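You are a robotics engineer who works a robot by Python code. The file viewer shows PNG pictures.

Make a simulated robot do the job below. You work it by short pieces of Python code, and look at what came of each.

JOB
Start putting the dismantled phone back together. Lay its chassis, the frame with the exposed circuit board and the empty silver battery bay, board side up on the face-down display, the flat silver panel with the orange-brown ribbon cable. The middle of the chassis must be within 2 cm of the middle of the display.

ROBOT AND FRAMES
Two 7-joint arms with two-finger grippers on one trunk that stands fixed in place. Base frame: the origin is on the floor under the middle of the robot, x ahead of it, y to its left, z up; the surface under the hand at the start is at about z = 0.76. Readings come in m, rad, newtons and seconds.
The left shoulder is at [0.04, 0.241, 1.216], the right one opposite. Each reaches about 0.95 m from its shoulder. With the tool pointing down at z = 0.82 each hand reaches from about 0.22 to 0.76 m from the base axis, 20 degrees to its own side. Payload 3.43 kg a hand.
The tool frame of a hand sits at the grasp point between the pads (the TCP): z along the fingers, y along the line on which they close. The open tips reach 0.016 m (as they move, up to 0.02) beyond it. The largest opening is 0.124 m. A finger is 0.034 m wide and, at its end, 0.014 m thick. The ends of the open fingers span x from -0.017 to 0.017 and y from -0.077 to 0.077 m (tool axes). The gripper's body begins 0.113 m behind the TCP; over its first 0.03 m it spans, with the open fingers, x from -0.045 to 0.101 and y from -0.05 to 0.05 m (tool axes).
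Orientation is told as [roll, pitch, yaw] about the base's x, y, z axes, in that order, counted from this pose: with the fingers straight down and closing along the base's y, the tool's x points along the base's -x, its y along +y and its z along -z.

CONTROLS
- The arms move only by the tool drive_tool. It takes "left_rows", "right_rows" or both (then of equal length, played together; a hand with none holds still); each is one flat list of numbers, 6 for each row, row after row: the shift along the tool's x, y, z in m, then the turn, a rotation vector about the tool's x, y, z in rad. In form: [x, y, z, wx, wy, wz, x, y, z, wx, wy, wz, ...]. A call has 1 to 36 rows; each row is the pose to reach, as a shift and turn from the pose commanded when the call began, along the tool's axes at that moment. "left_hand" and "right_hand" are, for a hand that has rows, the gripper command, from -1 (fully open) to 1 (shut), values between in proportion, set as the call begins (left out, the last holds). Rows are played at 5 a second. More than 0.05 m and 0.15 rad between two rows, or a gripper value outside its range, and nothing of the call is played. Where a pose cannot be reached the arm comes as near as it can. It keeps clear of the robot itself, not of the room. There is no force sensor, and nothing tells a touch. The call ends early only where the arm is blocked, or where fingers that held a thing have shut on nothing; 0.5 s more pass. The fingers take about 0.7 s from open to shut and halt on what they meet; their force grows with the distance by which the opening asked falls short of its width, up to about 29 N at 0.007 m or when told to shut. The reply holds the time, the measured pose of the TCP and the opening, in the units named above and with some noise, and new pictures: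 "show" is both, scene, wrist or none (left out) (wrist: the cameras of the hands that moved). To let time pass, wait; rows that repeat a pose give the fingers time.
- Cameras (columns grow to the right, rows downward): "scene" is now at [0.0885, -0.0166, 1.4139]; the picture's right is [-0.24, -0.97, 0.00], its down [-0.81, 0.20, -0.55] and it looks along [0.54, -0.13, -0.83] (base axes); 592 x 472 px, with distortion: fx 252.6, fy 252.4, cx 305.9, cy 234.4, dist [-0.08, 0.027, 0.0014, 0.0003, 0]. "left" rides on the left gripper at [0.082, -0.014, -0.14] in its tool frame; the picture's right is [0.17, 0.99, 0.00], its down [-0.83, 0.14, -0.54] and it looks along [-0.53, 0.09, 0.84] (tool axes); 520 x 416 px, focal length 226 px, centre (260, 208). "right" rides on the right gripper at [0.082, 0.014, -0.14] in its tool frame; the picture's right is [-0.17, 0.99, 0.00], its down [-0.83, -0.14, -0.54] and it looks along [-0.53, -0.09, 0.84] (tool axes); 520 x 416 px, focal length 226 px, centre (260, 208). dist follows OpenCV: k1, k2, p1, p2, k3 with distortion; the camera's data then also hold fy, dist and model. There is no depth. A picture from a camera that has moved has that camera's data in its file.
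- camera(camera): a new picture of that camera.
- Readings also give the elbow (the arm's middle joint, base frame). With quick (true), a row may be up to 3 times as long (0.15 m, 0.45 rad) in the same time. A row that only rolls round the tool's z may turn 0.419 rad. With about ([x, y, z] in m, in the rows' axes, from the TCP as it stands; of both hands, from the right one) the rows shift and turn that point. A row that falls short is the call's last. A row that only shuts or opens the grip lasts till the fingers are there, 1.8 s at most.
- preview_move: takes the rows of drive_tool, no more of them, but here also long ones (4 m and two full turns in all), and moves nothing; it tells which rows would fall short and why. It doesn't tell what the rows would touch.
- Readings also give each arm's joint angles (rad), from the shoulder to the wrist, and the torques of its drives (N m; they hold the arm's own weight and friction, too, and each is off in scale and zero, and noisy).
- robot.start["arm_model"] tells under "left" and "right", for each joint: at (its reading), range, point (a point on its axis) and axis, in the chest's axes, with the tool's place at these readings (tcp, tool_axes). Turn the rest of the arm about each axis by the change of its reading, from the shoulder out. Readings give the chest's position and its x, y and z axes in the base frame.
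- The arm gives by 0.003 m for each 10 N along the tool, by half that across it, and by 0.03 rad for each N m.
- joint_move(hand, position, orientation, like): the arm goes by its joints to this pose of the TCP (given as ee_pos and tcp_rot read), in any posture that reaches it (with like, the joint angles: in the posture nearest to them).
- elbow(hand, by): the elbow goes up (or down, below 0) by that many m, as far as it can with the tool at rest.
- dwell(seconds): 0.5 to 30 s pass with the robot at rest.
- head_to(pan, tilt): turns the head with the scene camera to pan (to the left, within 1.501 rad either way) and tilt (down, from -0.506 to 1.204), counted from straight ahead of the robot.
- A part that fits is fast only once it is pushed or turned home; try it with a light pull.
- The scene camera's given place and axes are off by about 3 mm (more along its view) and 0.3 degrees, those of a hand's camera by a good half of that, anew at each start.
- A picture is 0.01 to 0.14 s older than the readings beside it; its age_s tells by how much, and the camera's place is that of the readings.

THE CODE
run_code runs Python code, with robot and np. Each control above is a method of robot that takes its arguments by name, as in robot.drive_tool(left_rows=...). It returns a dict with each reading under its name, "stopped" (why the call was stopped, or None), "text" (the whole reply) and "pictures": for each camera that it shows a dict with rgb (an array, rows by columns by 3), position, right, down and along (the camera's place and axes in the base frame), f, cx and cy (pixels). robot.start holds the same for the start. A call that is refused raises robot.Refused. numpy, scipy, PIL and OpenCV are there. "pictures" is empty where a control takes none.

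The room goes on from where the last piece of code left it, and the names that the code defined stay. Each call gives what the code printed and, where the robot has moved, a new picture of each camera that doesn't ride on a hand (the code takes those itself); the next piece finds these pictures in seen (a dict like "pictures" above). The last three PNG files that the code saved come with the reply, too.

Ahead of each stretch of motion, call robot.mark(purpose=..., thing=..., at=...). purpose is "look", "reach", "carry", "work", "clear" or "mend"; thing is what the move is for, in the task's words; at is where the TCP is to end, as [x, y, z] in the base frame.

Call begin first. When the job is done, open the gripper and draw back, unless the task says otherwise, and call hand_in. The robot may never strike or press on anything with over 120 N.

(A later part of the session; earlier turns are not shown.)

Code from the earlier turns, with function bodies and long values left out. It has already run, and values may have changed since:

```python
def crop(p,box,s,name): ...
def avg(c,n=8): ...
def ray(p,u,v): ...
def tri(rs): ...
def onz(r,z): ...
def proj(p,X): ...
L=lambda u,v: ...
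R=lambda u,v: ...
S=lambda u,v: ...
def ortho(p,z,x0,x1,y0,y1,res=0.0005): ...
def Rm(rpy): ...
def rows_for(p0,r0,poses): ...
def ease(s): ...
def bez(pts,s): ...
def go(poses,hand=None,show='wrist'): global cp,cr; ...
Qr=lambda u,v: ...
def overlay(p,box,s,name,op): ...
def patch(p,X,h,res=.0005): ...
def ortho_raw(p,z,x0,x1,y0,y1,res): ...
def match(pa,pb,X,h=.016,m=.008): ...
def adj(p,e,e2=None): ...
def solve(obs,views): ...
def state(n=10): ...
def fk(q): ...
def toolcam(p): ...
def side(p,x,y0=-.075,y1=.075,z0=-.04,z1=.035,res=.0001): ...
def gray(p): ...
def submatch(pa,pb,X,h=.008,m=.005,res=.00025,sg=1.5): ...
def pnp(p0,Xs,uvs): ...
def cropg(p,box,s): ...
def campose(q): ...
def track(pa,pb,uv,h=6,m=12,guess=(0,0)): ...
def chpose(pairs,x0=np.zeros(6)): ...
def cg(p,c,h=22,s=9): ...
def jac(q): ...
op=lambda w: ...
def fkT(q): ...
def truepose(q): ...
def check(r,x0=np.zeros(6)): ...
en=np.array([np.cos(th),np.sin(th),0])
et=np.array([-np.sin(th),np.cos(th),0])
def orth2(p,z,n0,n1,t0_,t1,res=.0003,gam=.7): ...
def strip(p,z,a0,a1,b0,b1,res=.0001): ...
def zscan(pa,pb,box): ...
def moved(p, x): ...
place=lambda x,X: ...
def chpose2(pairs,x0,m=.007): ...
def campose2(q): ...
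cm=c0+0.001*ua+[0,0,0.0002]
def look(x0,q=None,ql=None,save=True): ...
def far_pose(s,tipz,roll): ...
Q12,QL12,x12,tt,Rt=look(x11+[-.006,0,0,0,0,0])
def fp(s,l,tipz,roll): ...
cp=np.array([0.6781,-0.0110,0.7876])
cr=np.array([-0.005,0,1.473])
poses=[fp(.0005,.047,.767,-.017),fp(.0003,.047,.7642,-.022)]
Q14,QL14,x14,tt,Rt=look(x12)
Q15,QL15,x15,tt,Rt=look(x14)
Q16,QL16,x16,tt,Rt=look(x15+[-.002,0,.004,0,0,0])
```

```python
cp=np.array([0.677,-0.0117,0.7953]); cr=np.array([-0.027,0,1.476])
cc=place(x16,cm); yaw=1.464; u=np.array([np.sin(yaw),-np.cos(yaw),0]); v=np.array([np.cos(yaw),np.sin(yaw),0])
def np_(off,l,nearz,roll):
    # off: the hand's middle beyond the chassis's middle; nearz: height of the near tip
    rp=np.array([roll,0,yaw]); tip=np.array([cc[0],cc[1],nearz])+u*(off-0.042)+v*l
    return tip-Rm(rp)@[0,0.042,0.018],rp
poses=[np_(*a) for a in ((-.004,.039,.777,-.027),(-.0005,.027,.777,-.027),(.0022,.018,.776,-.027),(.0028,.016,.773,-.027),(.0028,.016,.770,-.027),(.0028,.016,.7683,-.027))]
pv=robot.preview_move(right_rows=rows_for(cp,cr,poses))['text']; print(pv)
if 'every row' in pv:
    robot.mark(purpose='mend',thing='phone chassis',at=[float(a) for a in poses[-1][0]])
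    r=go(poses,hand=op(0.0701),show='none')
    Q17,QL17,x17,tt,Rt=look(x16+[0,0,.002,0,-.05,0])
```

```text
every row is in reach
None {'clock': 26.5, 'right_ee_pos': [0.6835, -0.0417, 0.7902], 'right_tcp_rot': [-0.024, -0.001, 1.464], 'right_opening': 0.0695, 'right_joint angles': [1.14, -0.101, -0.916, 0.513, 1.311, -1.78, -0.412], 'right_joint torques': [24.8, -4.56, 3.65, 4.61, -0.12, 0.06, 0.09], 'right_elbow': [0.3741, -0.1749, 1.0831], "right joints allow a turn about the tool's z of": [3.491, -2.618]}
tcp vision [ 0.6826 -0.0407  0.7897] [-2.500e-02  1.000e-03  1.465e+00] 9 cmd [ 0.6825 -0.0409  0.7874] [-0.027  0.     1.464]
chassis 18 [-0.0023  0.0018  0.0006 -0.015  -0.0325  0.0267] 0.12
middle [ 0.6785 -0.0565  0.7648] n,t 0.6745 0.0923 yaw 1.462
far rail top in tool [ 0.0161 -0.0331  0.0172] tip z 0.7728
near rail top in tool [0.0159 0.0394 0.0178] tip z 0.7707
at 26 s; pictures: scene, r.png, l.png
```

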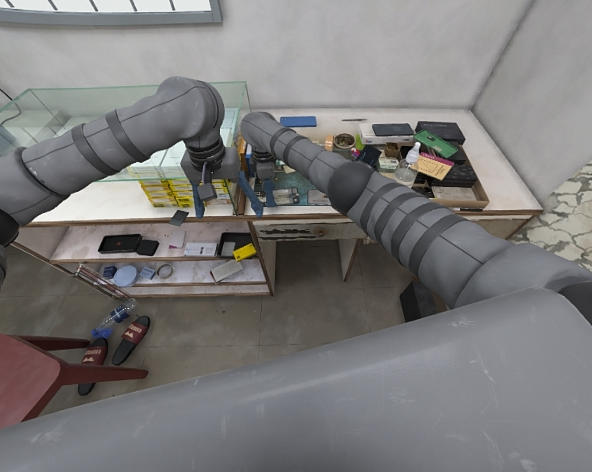

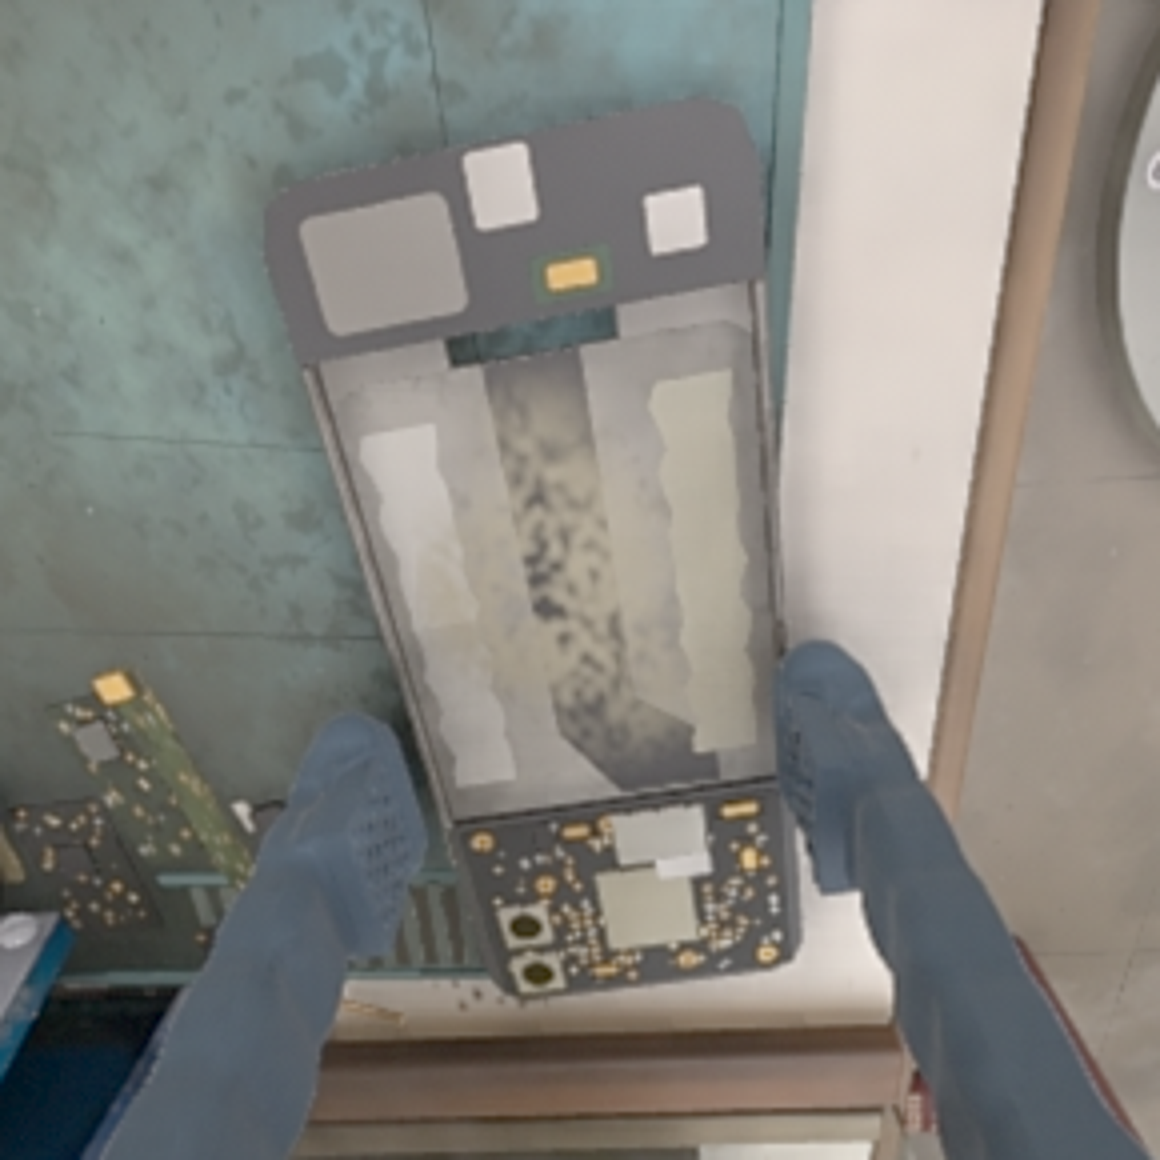

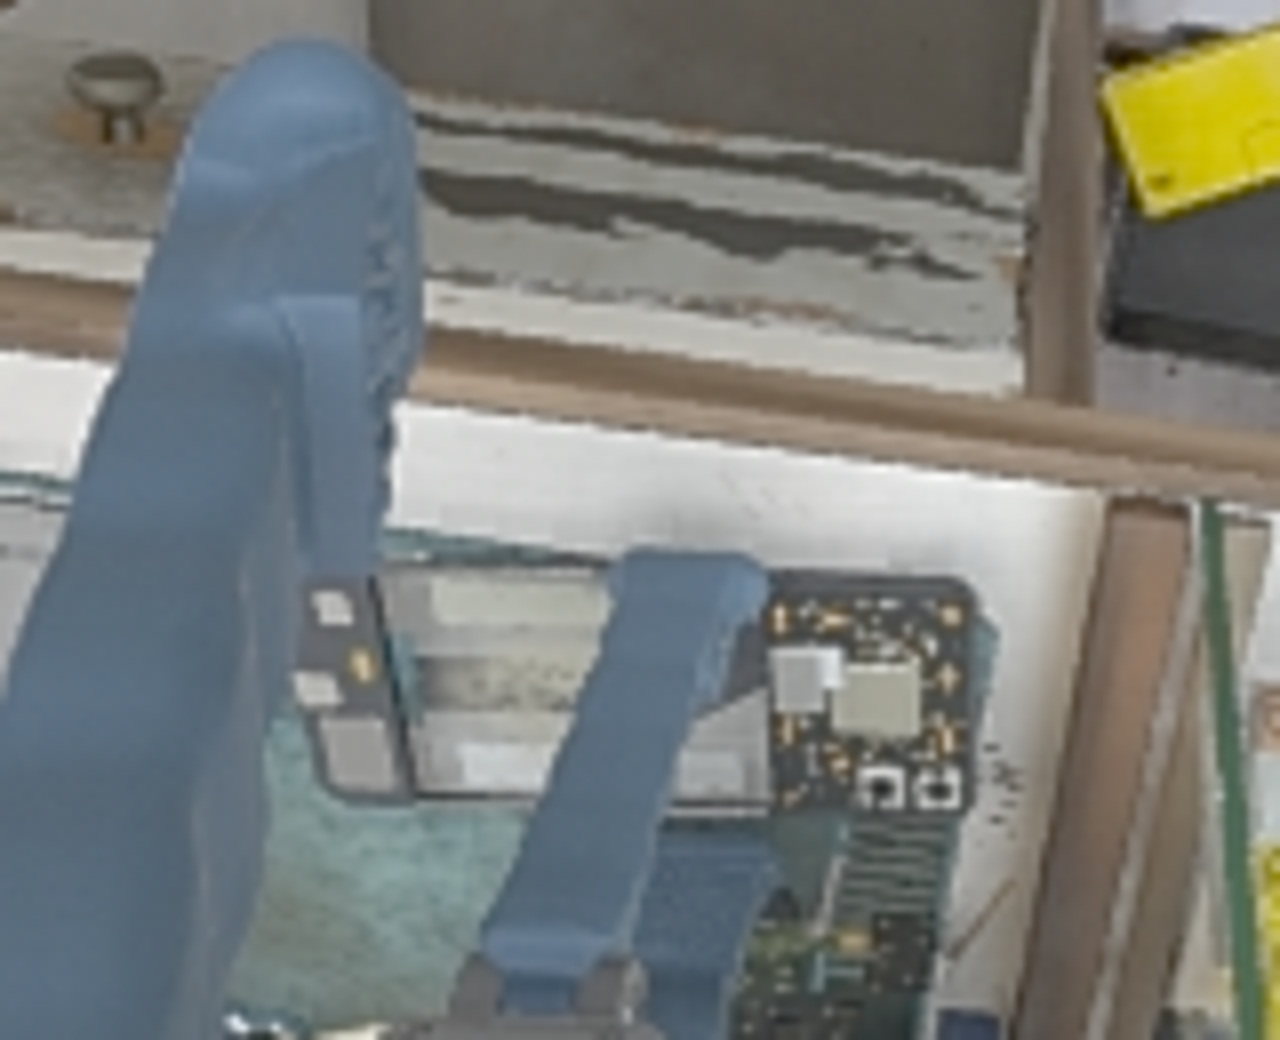

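```python
robot.mark(purpose='mend',thing='phone chassis',at=[0.6825,-0.041,0.788])
r=go([(cp+[0,0,-.0017],cr)],show='none')
Q18,QL18,x18,tt,Rt=look(x17+[0,0,.003,-.01,-.08,0])
```

```text
None {'clock': 27.0, 'right_ee_pos': [0.6823, -0.0406, 0.7881], 'right_tcp_rot': [-0.022, 0.0, 1.465], 'right_opening': 0.0699, 'right_joint angles': [1.143, -0.108, -0.916, 0.499, 1.309, -1.777, -0.421], 'right_joint torques': [24.49, -4.47, 3.57, 4.19, -0.26, 0.45, 0.15], 'right_elbow': [0.3746, -0.1745, 1.0827], "right joints allow a turn about the tool's z of": [3.491, -2.618]}
tcp vision [ 0.6821 -0.0405  0.789 ] [-0.022  0.002  1.467] 9 cmd [ 0.6825 -0.0409  0.7857] [-0.027  0.     1.464]
chassis 19 [-0.0025  0.0019  0.0052 -0.0498 -0.1578  0.028 ] 0.11
middle [ 0.6782 -0.0564  0.7696] n,t 0.6743 0.0923 yaw 1.464
far rail top in tool [ 0.016  -0.0323  0.007 ] tip z 0.772
near rail top in tool [0.0159 0.0395 0.0172] tip z 0.7701
at 27 s; pictures: scene, r.png, l.png
```

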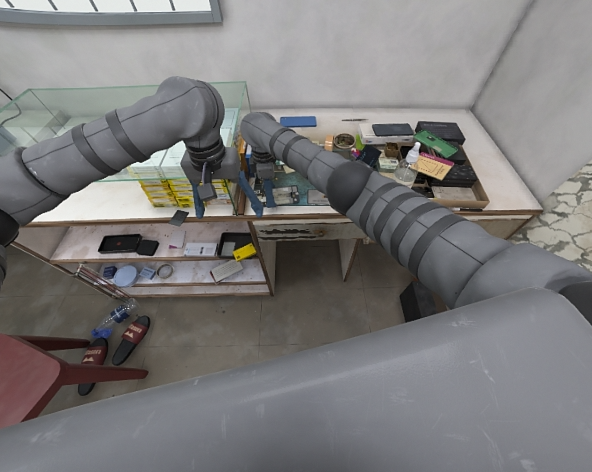

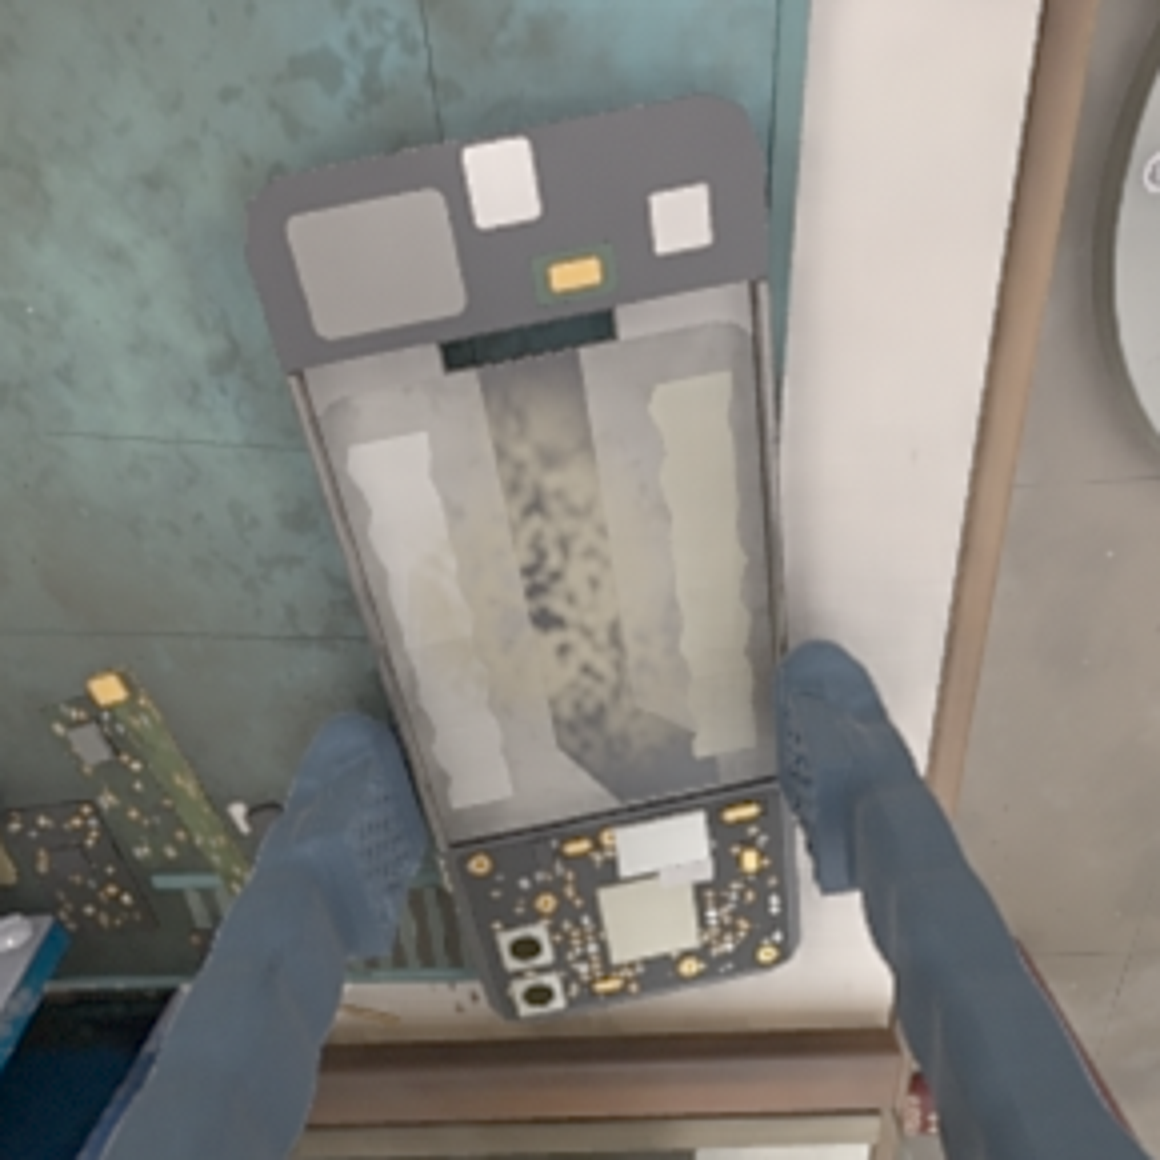

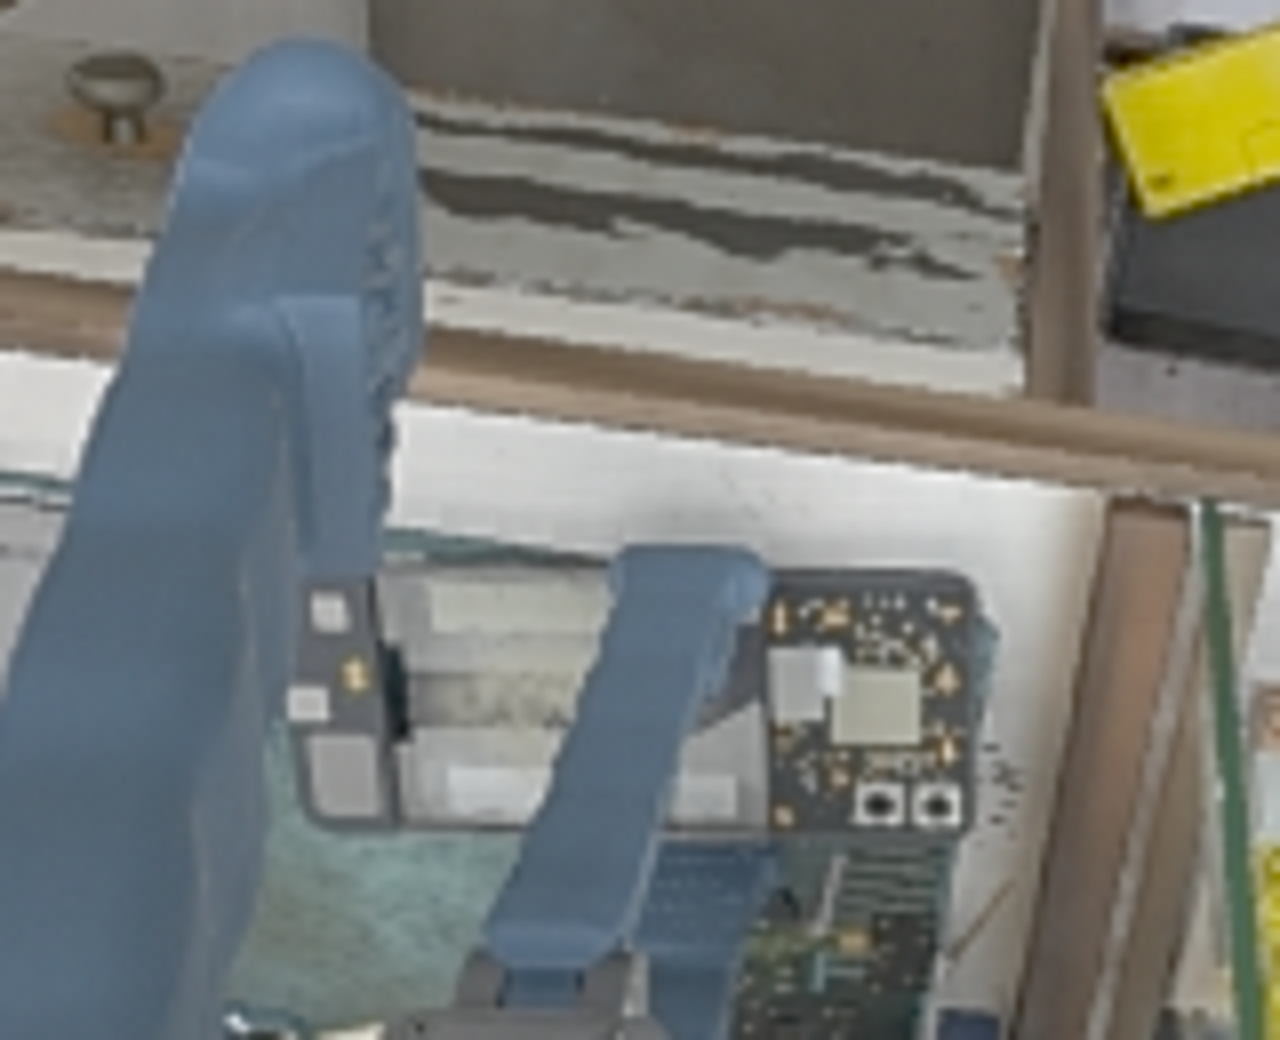

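```python
robot.mark(purpose='mend',thing='phone chassis',at=[0.681,-0.041,0.788])
r=go([(cp-u*.0015+[0,0,-.0003],cr)],hand=op(0.0668),show='none')
Q19,QL19,x19,tt,Rt=look(x18)
```

```text
None {'clock': 28.0, 'right_ee_pos': [0.6823, -0.0402, 0.7893], 'right_tcp_rot': [-0.021, 0.006, 1.458], 'right_opening': 0.0666, 'right_joint angles': [1.141, -0.108, -0.915, 0.503, 1.309, -1.782, -0.407], 'right_joint torques': [23.25, -4.74, 3.37, 3.5, 0.01, -0.03, 0.12], 'right_elbow': [0.3761, -0.1766, 1.0824], "right joints allow a turn about the tool's z of": [3.491, -2.618]}
tcp vision [ 0.681  -0.0403  0.7888] [-0.02   0.005  1.461] 9 cmd [ 0.681  -0.0408  0.7854] [-0.027  0.     1.464]
chassis 18 [-0.003   0.0021  0.0068 -0.0627 -0.2194  0.0314] 0.14
middle [ 0.6777 -0.0562  0.7712] n,t 0.6737 0.0923 yaw 1.467
far rail top in tool [ 0.0155 -0.032   0.003 ] tip z 0.7717
near rail top in tool [0.0162 0.0389 0.0178] tip z 0.77
at 28 s; pictures: scene, r.png, l.png
```

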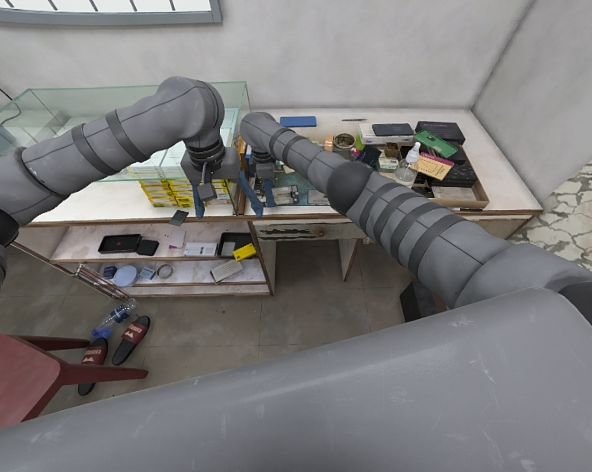

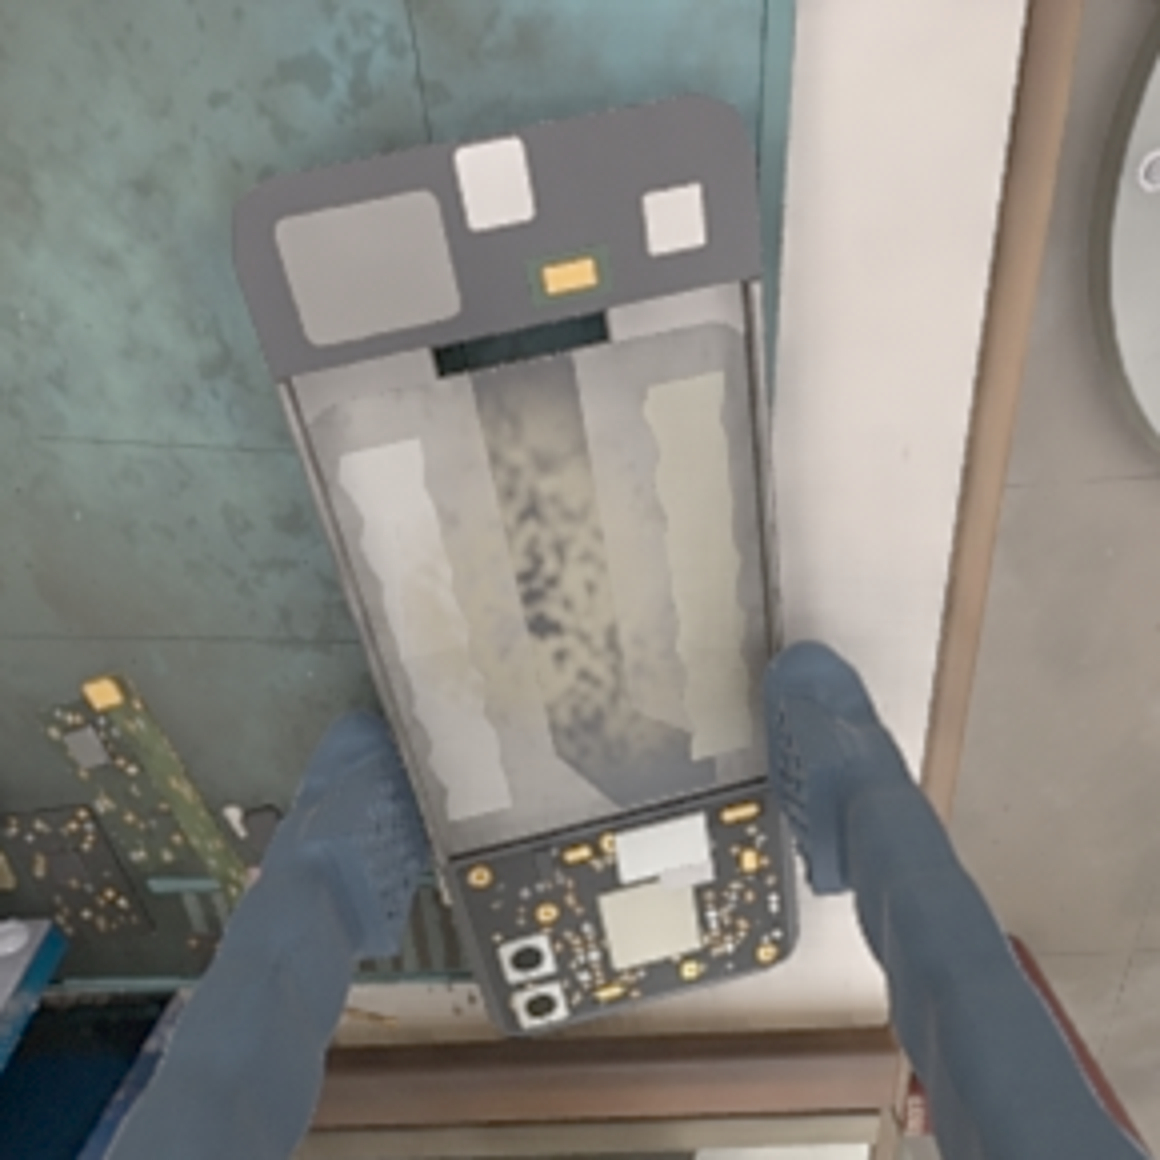

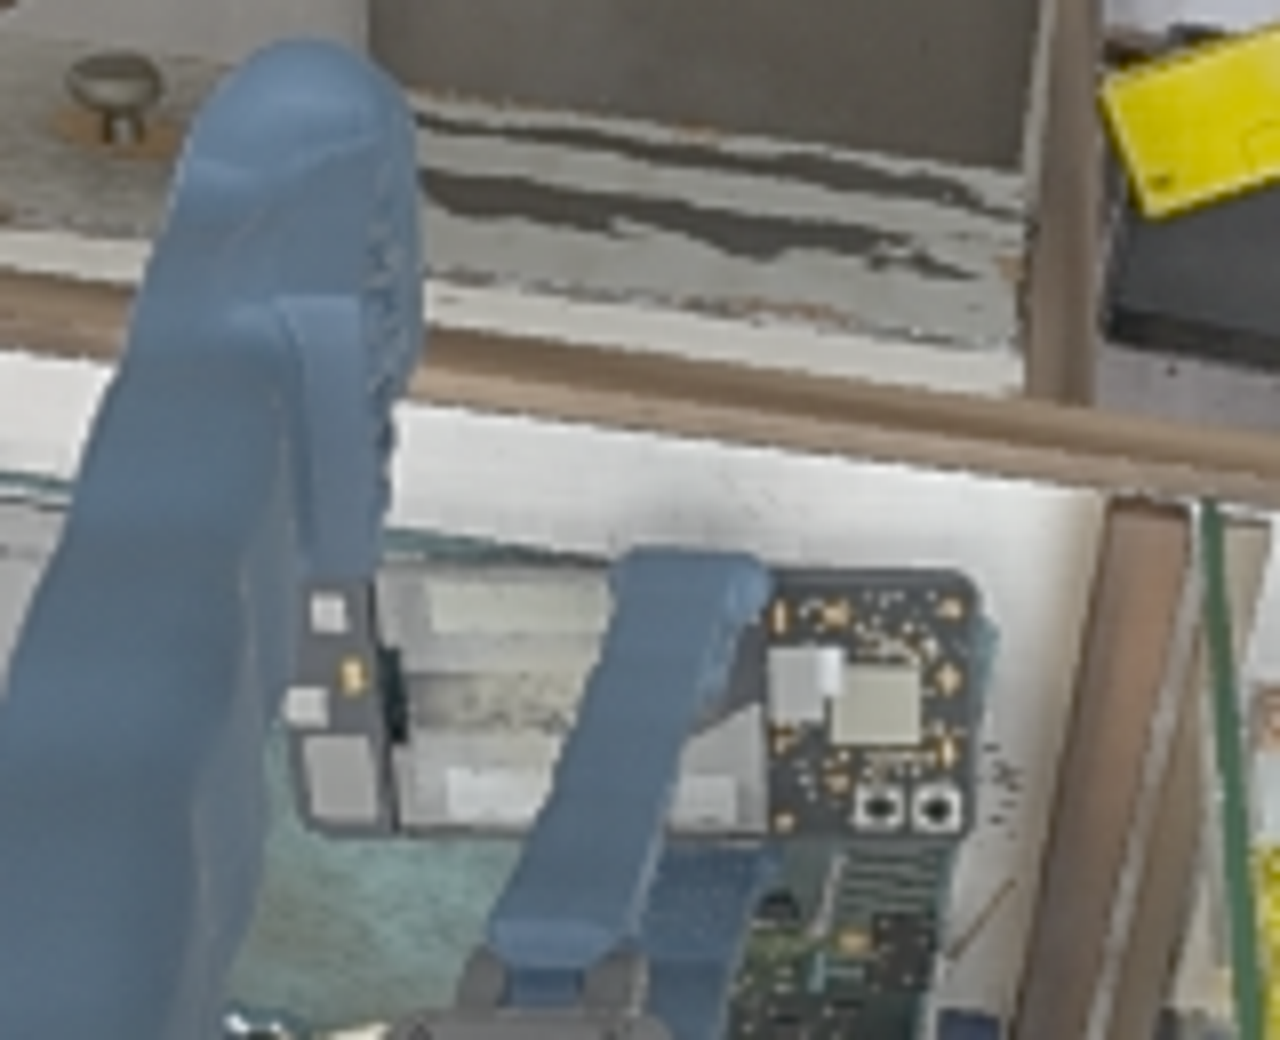

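```python
robot.mark(purpose='mend',thing='phone chassis',at=[0.678,-0.0405,0.781])
r=go([(cp-u*a+[0,0,-b],cr+[c,0,0]) for a,b,c in ((.0015,.0015,0),(.0025,.0035,-.003),(.003,.0055,-.006),(.003,.0065,-.008))],show='none')
Q20,QL20,x20,tt,Rt=look((x19+x17)/2)
```

```text
None {'clock': 29.2, 'right_ee_pos': [0.6818, -0.0405, 0.7891], 'right_tcp_rot': [-0.031, 0.001, 1.462], 'right_opening': 0.0666, 'right_joint angles': [1.122, -0.089, -0.915, 0.559, 1.307, -1.796, -0.384], 'right_joint torques': [13.45, -4.75, 2.2, 1.86, 0.81, 0.23, 0.13], 'right_elbow': [0.3723, -0.1862, 1.0756], "right joints allow a turn about the tool's z of": [3.491, -2.618]}
tcp vision [ 0.6794 -0.04    0.7886] [-0.03   0.     1.465] 9 cmd [ 0.678  -0.0404  0.7789] [-0.035  0.     1.464]
chassis 18 [-0.0044  0.0024  0.0064 -0.0598 -0.2279  0.034 ] 0.19
middle [ 0.6763 -0.0558  0.7708] n,t 0.6723 0.0924 yaw 1.47
far rail top in tool [ 0.0155 -0.0321  0.0032] tip z 0.7719
near rail top in tool [0.0161 0.039  0.0178] tip z 0.7693
at 29 s; pictures: scene, r.png, l.png
```

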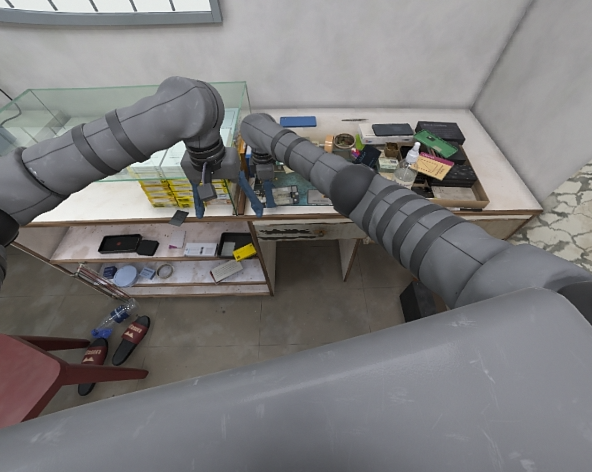

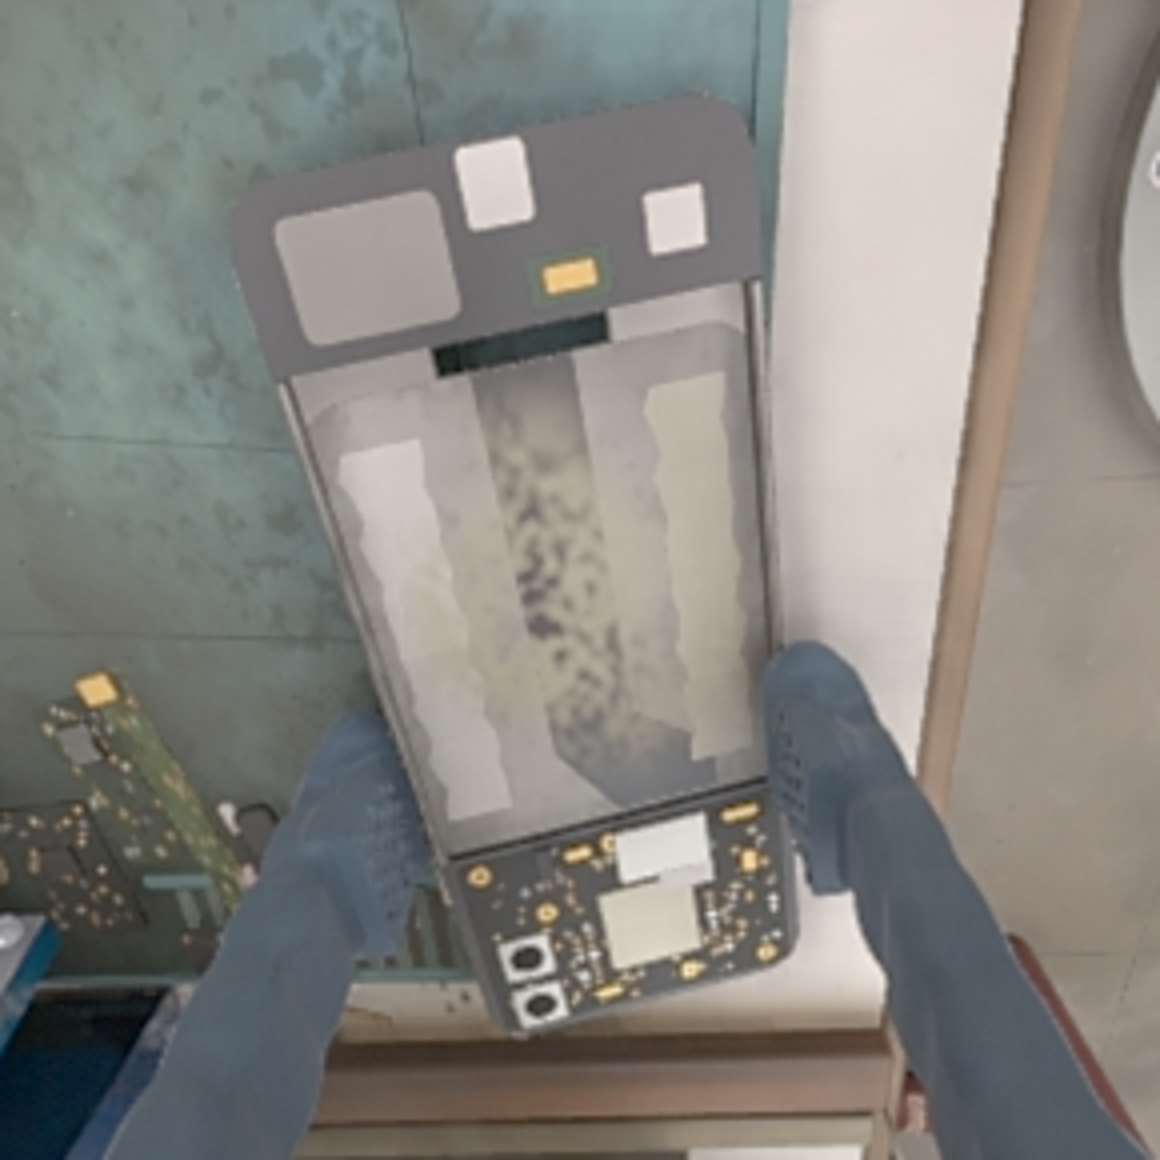

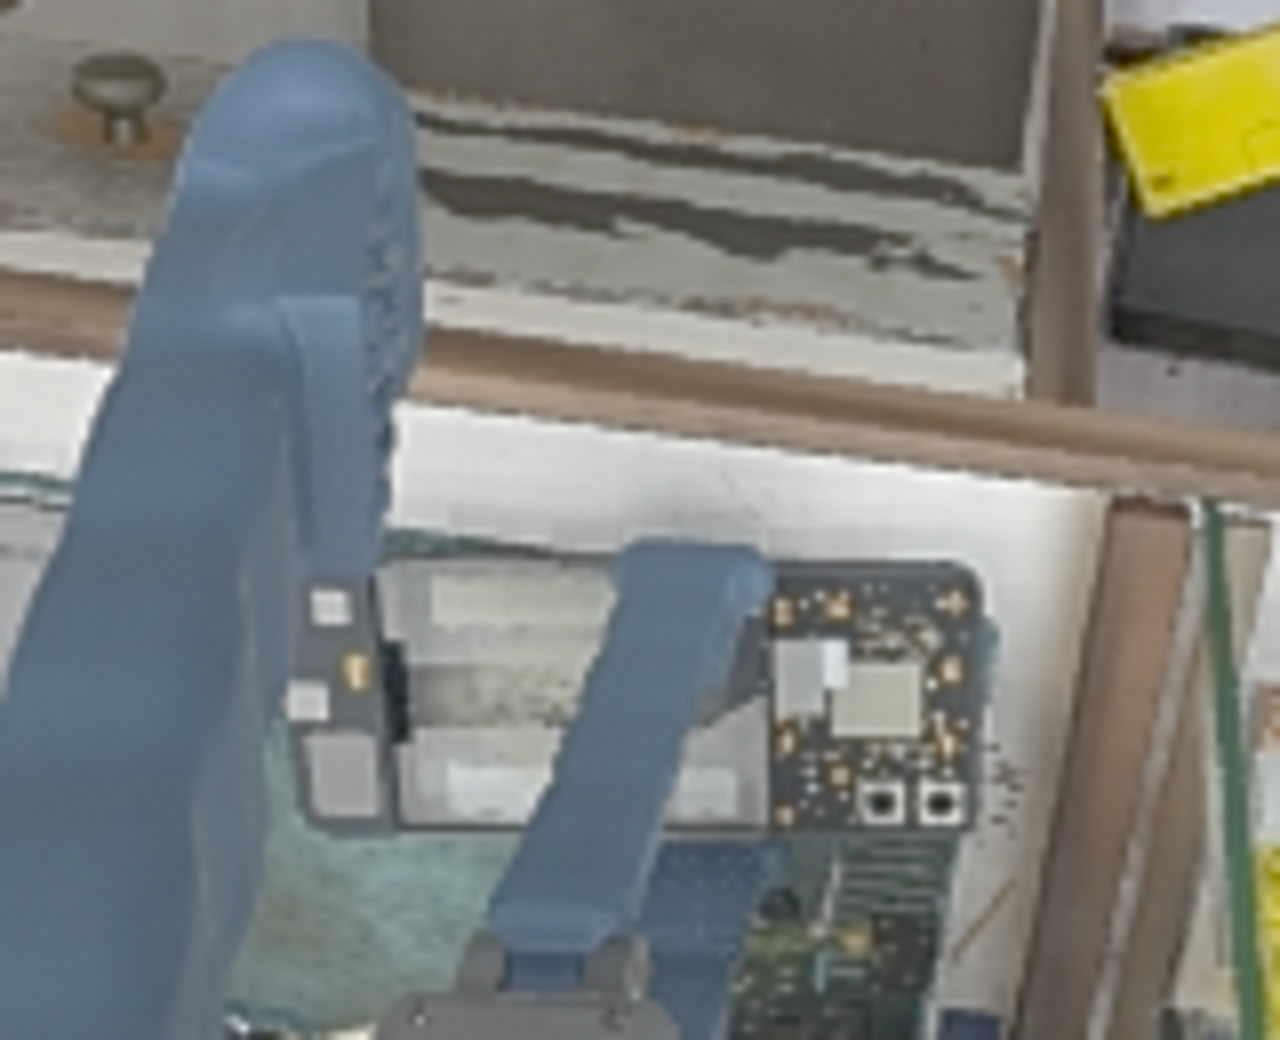

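```python
def near_pose(tip,roll,yaw):
    rp=np.array([roll,0,yaw]); return np.array(tip)-Rm(rp)@[0,0.039,0.018],rp
tip0=tt+Rt@[0,.039,.018]; print(tip0,tip0@en,tip0@et)
n=10; poses=[near_pose([tip0[0],tip0[1],.7640],-.03,1.464),near_pose([tip0[0]-.001,tip0[1],.7655],-.028,1.464)]
for i in range(1,n+1):
    s=ease(i/n); p=en*((tip0@en-.001)*(1-s)+.5962*s)+et*(tip0@et); p[2]=np.interp(s,[0,.25,.85,1],[.7655,.7648,.7648,.7645])
    poses.append(near_pose(p,-.028+.04*s,1.464-.11*s))
pv=robot.preview_move(right_rows=rows_for(cp,cr,poses))['text']; print(pv)
if 'every row' in pv:
    robot.mark(purpose='mend',thing='phone chassis',at=[float(a) for a in poses[-1][0]])
    r=go(poses,show='none')
    Q21,QL21,x21,tt,Rt=look([-.041,.011,0,-.02,-.09,-.07])
```

```text
[ 0.64119433 -0.03595935  0.76943148] 0.6336918227413965 0.10420131550393384
every row is in reach
None {'clock': 31.9, 'right_ee_pos': [0.645, -0.0353, 0.7844], 'right_tcp_rot': [0.009, -0.001, 1.353], 'right_opening': 0.0657, 'right_joint angles': [1.023, -0.016, -0.892, 0.812, 1.374, -1.97, -0.094], 'right_joint torques': [21.82, -4.46, 4.69, 4.4, 0.16, -0.17, 0.18], 'right_elbow': [0.3621, -0.2116, 1.0426], "right joints allow a turn about the tool's z of": [3.142, -2.793]}
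tcp vision [ 0.6438 -0.0353  0.7846] [ 0.009 -0.     1.357] 11 cmd [ 0.6429 -0.0362  0.782 ] [0.012 0.    1.354]
chassis 13 [-0.0426  0.0083  0.0019 -0.0374 -0.1956 -0.0432] 0.14
middle [ 0.6381 -0.05    0.7663] n,t 0.6337 0.0898 yaw 1.393
far rail top in tool [ 0.0143 -0.0316  0.0036] tip z 0.7662
near rail top in tool [0.0169 0.0393 0.0186] tip z 0.767
at 32 s; pictures: scene, r.png, l.png
```

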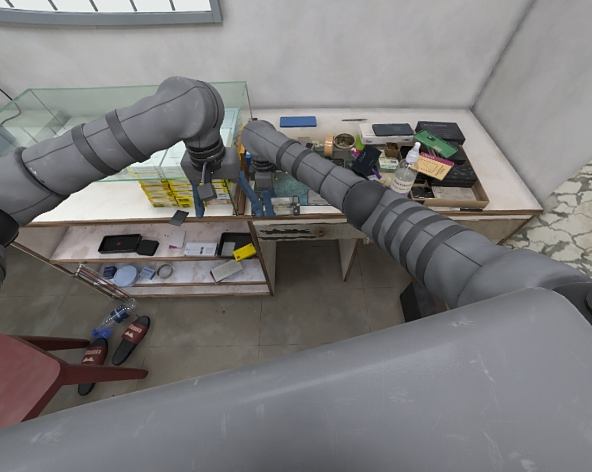

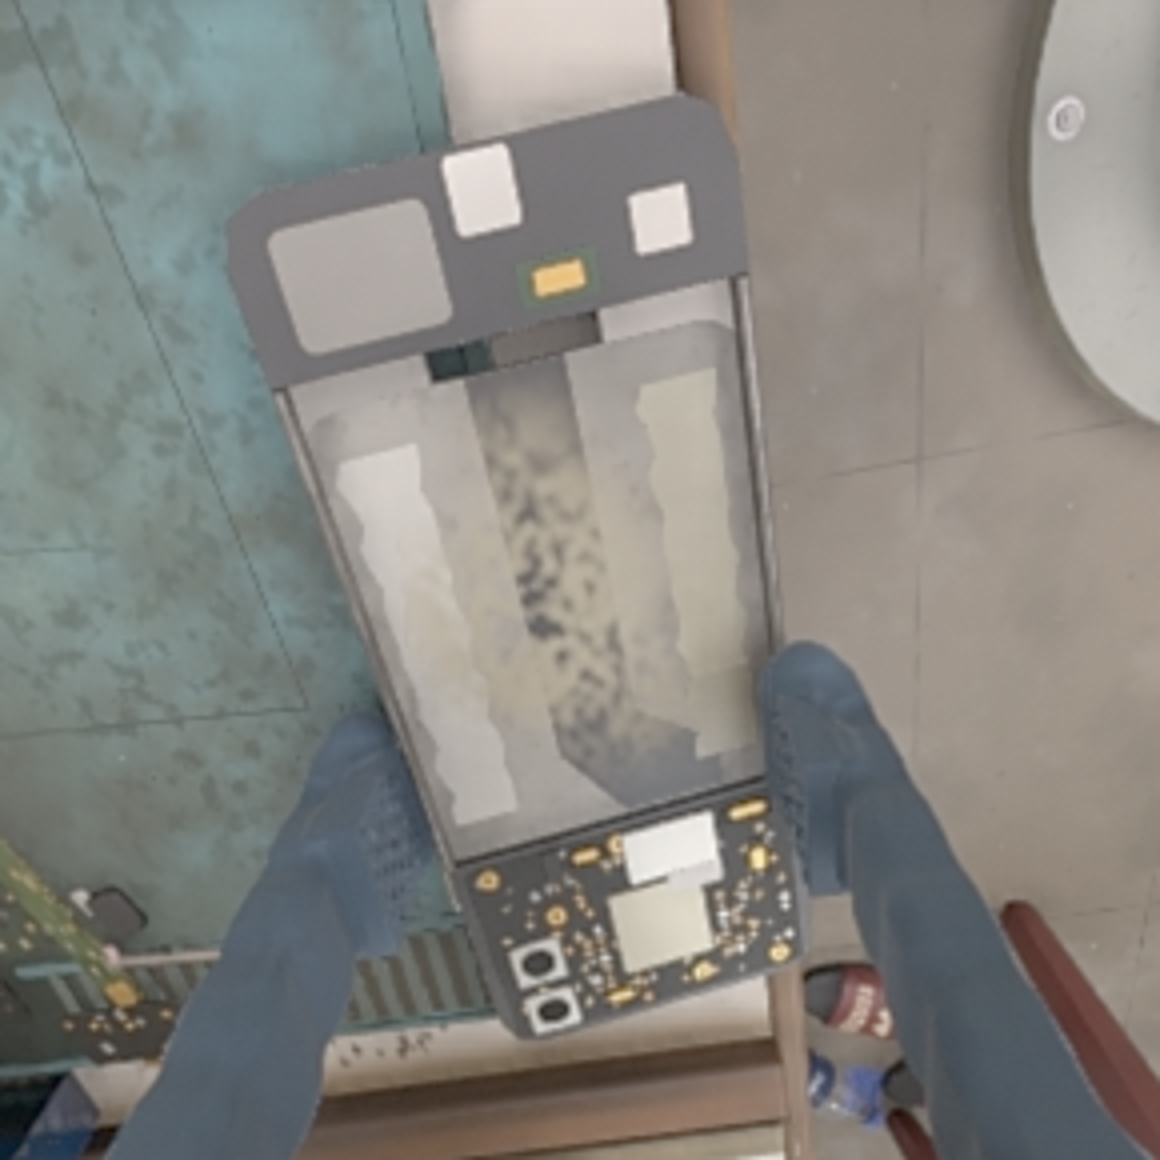

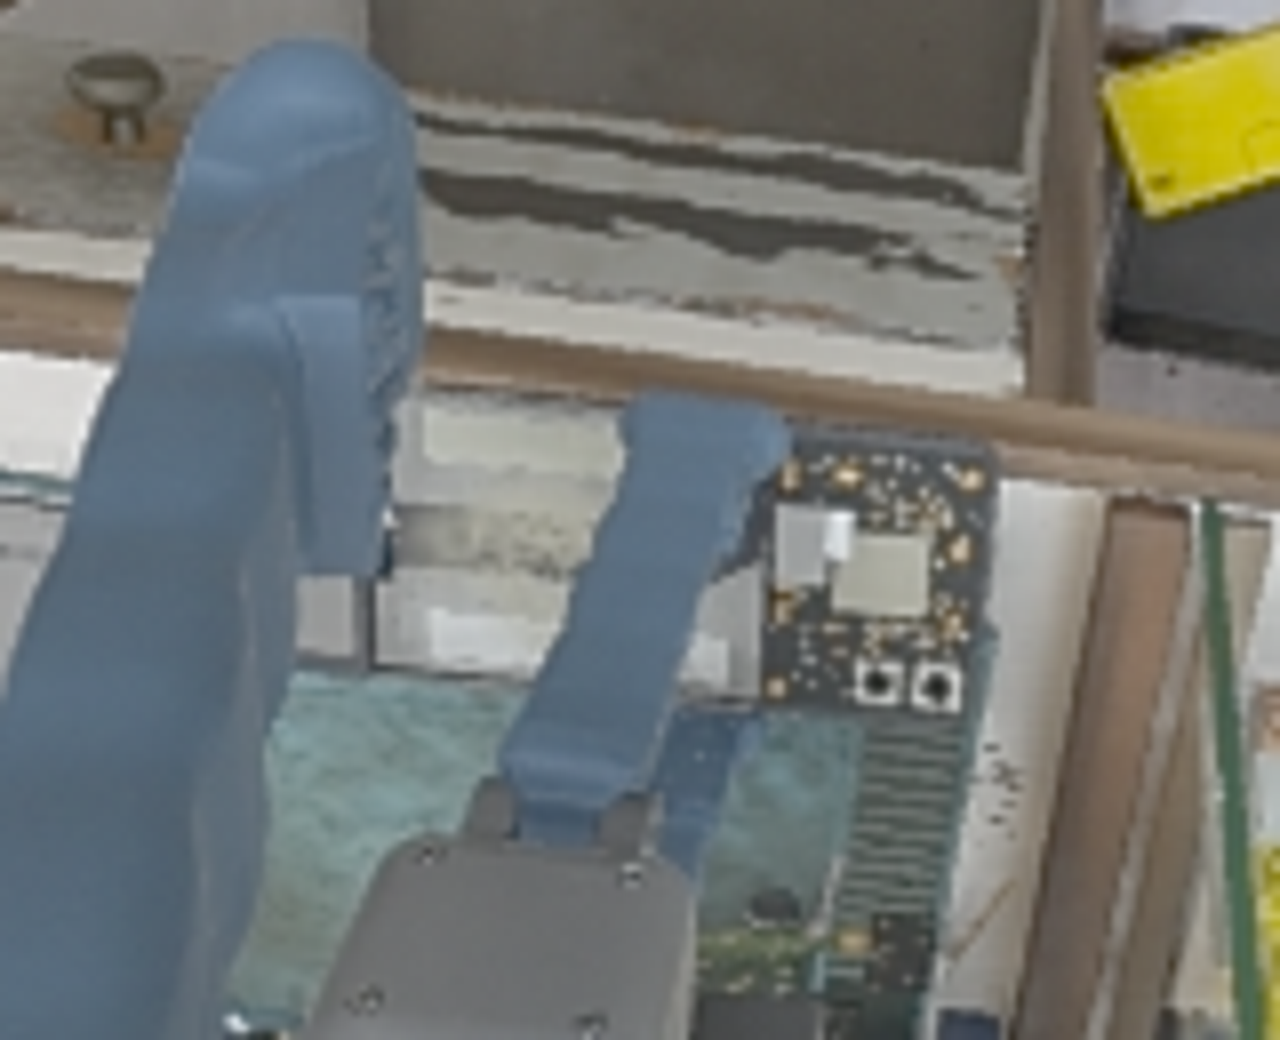

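```python
robot.mark(purpose='mend',thing='phone chassis',at=[0.637,-0.046,0.787])
r=go([(cp+[0,0,.0045],cr+[.008,0,0])],show='none')
Q22,QL22,x22,tt,Rt=look(x21*[1,1,.3,.7,.7,1])
```

```text
None {'clock': 33.2, 'right_ee_pos': [0.6427, -0.0364, 0.7873], 'right_tcp_rot': [0.022, 0.0, 1.354], 'right_opening': 0.068, 'right_joint angles': [1.025, -0.014, -0.885, 0.813, 1.388, -1.988, -0.087], 'right_joint torques': [26.51, -4.17, 5.75, 5.98, -0.01, -0.26, 0.19], 'right_elbow': [0.3617, -0.2104, 1.0439], "right joints allow a turn about the tool's z of": [3.142, -2.793]}
tcp vision [ 0.6421 -0.036   0.7863] [ 2.100e-02 -1.000e-03  1.356e+00] 12 cmd [ 0.6429 -0.0362  0.7865] [0.02  0.    1.354]
chassis 13 [-0.0452  0.0085 -0.0012 -0.0301 -0.1101 -0.0254] 0.09
middle [ 0.6356 -0.0499  0.7631] n,t 0.6313 0.0894 yaw 1.41
far rail top in tool [ 0.0129 -0.0319  0.011 ] tip z 0.7674
near rail top in tool [0.0169 0.0398 0.0207] tip z 0.7692
at 33 s; pictures: scene, r.png, l.png
```

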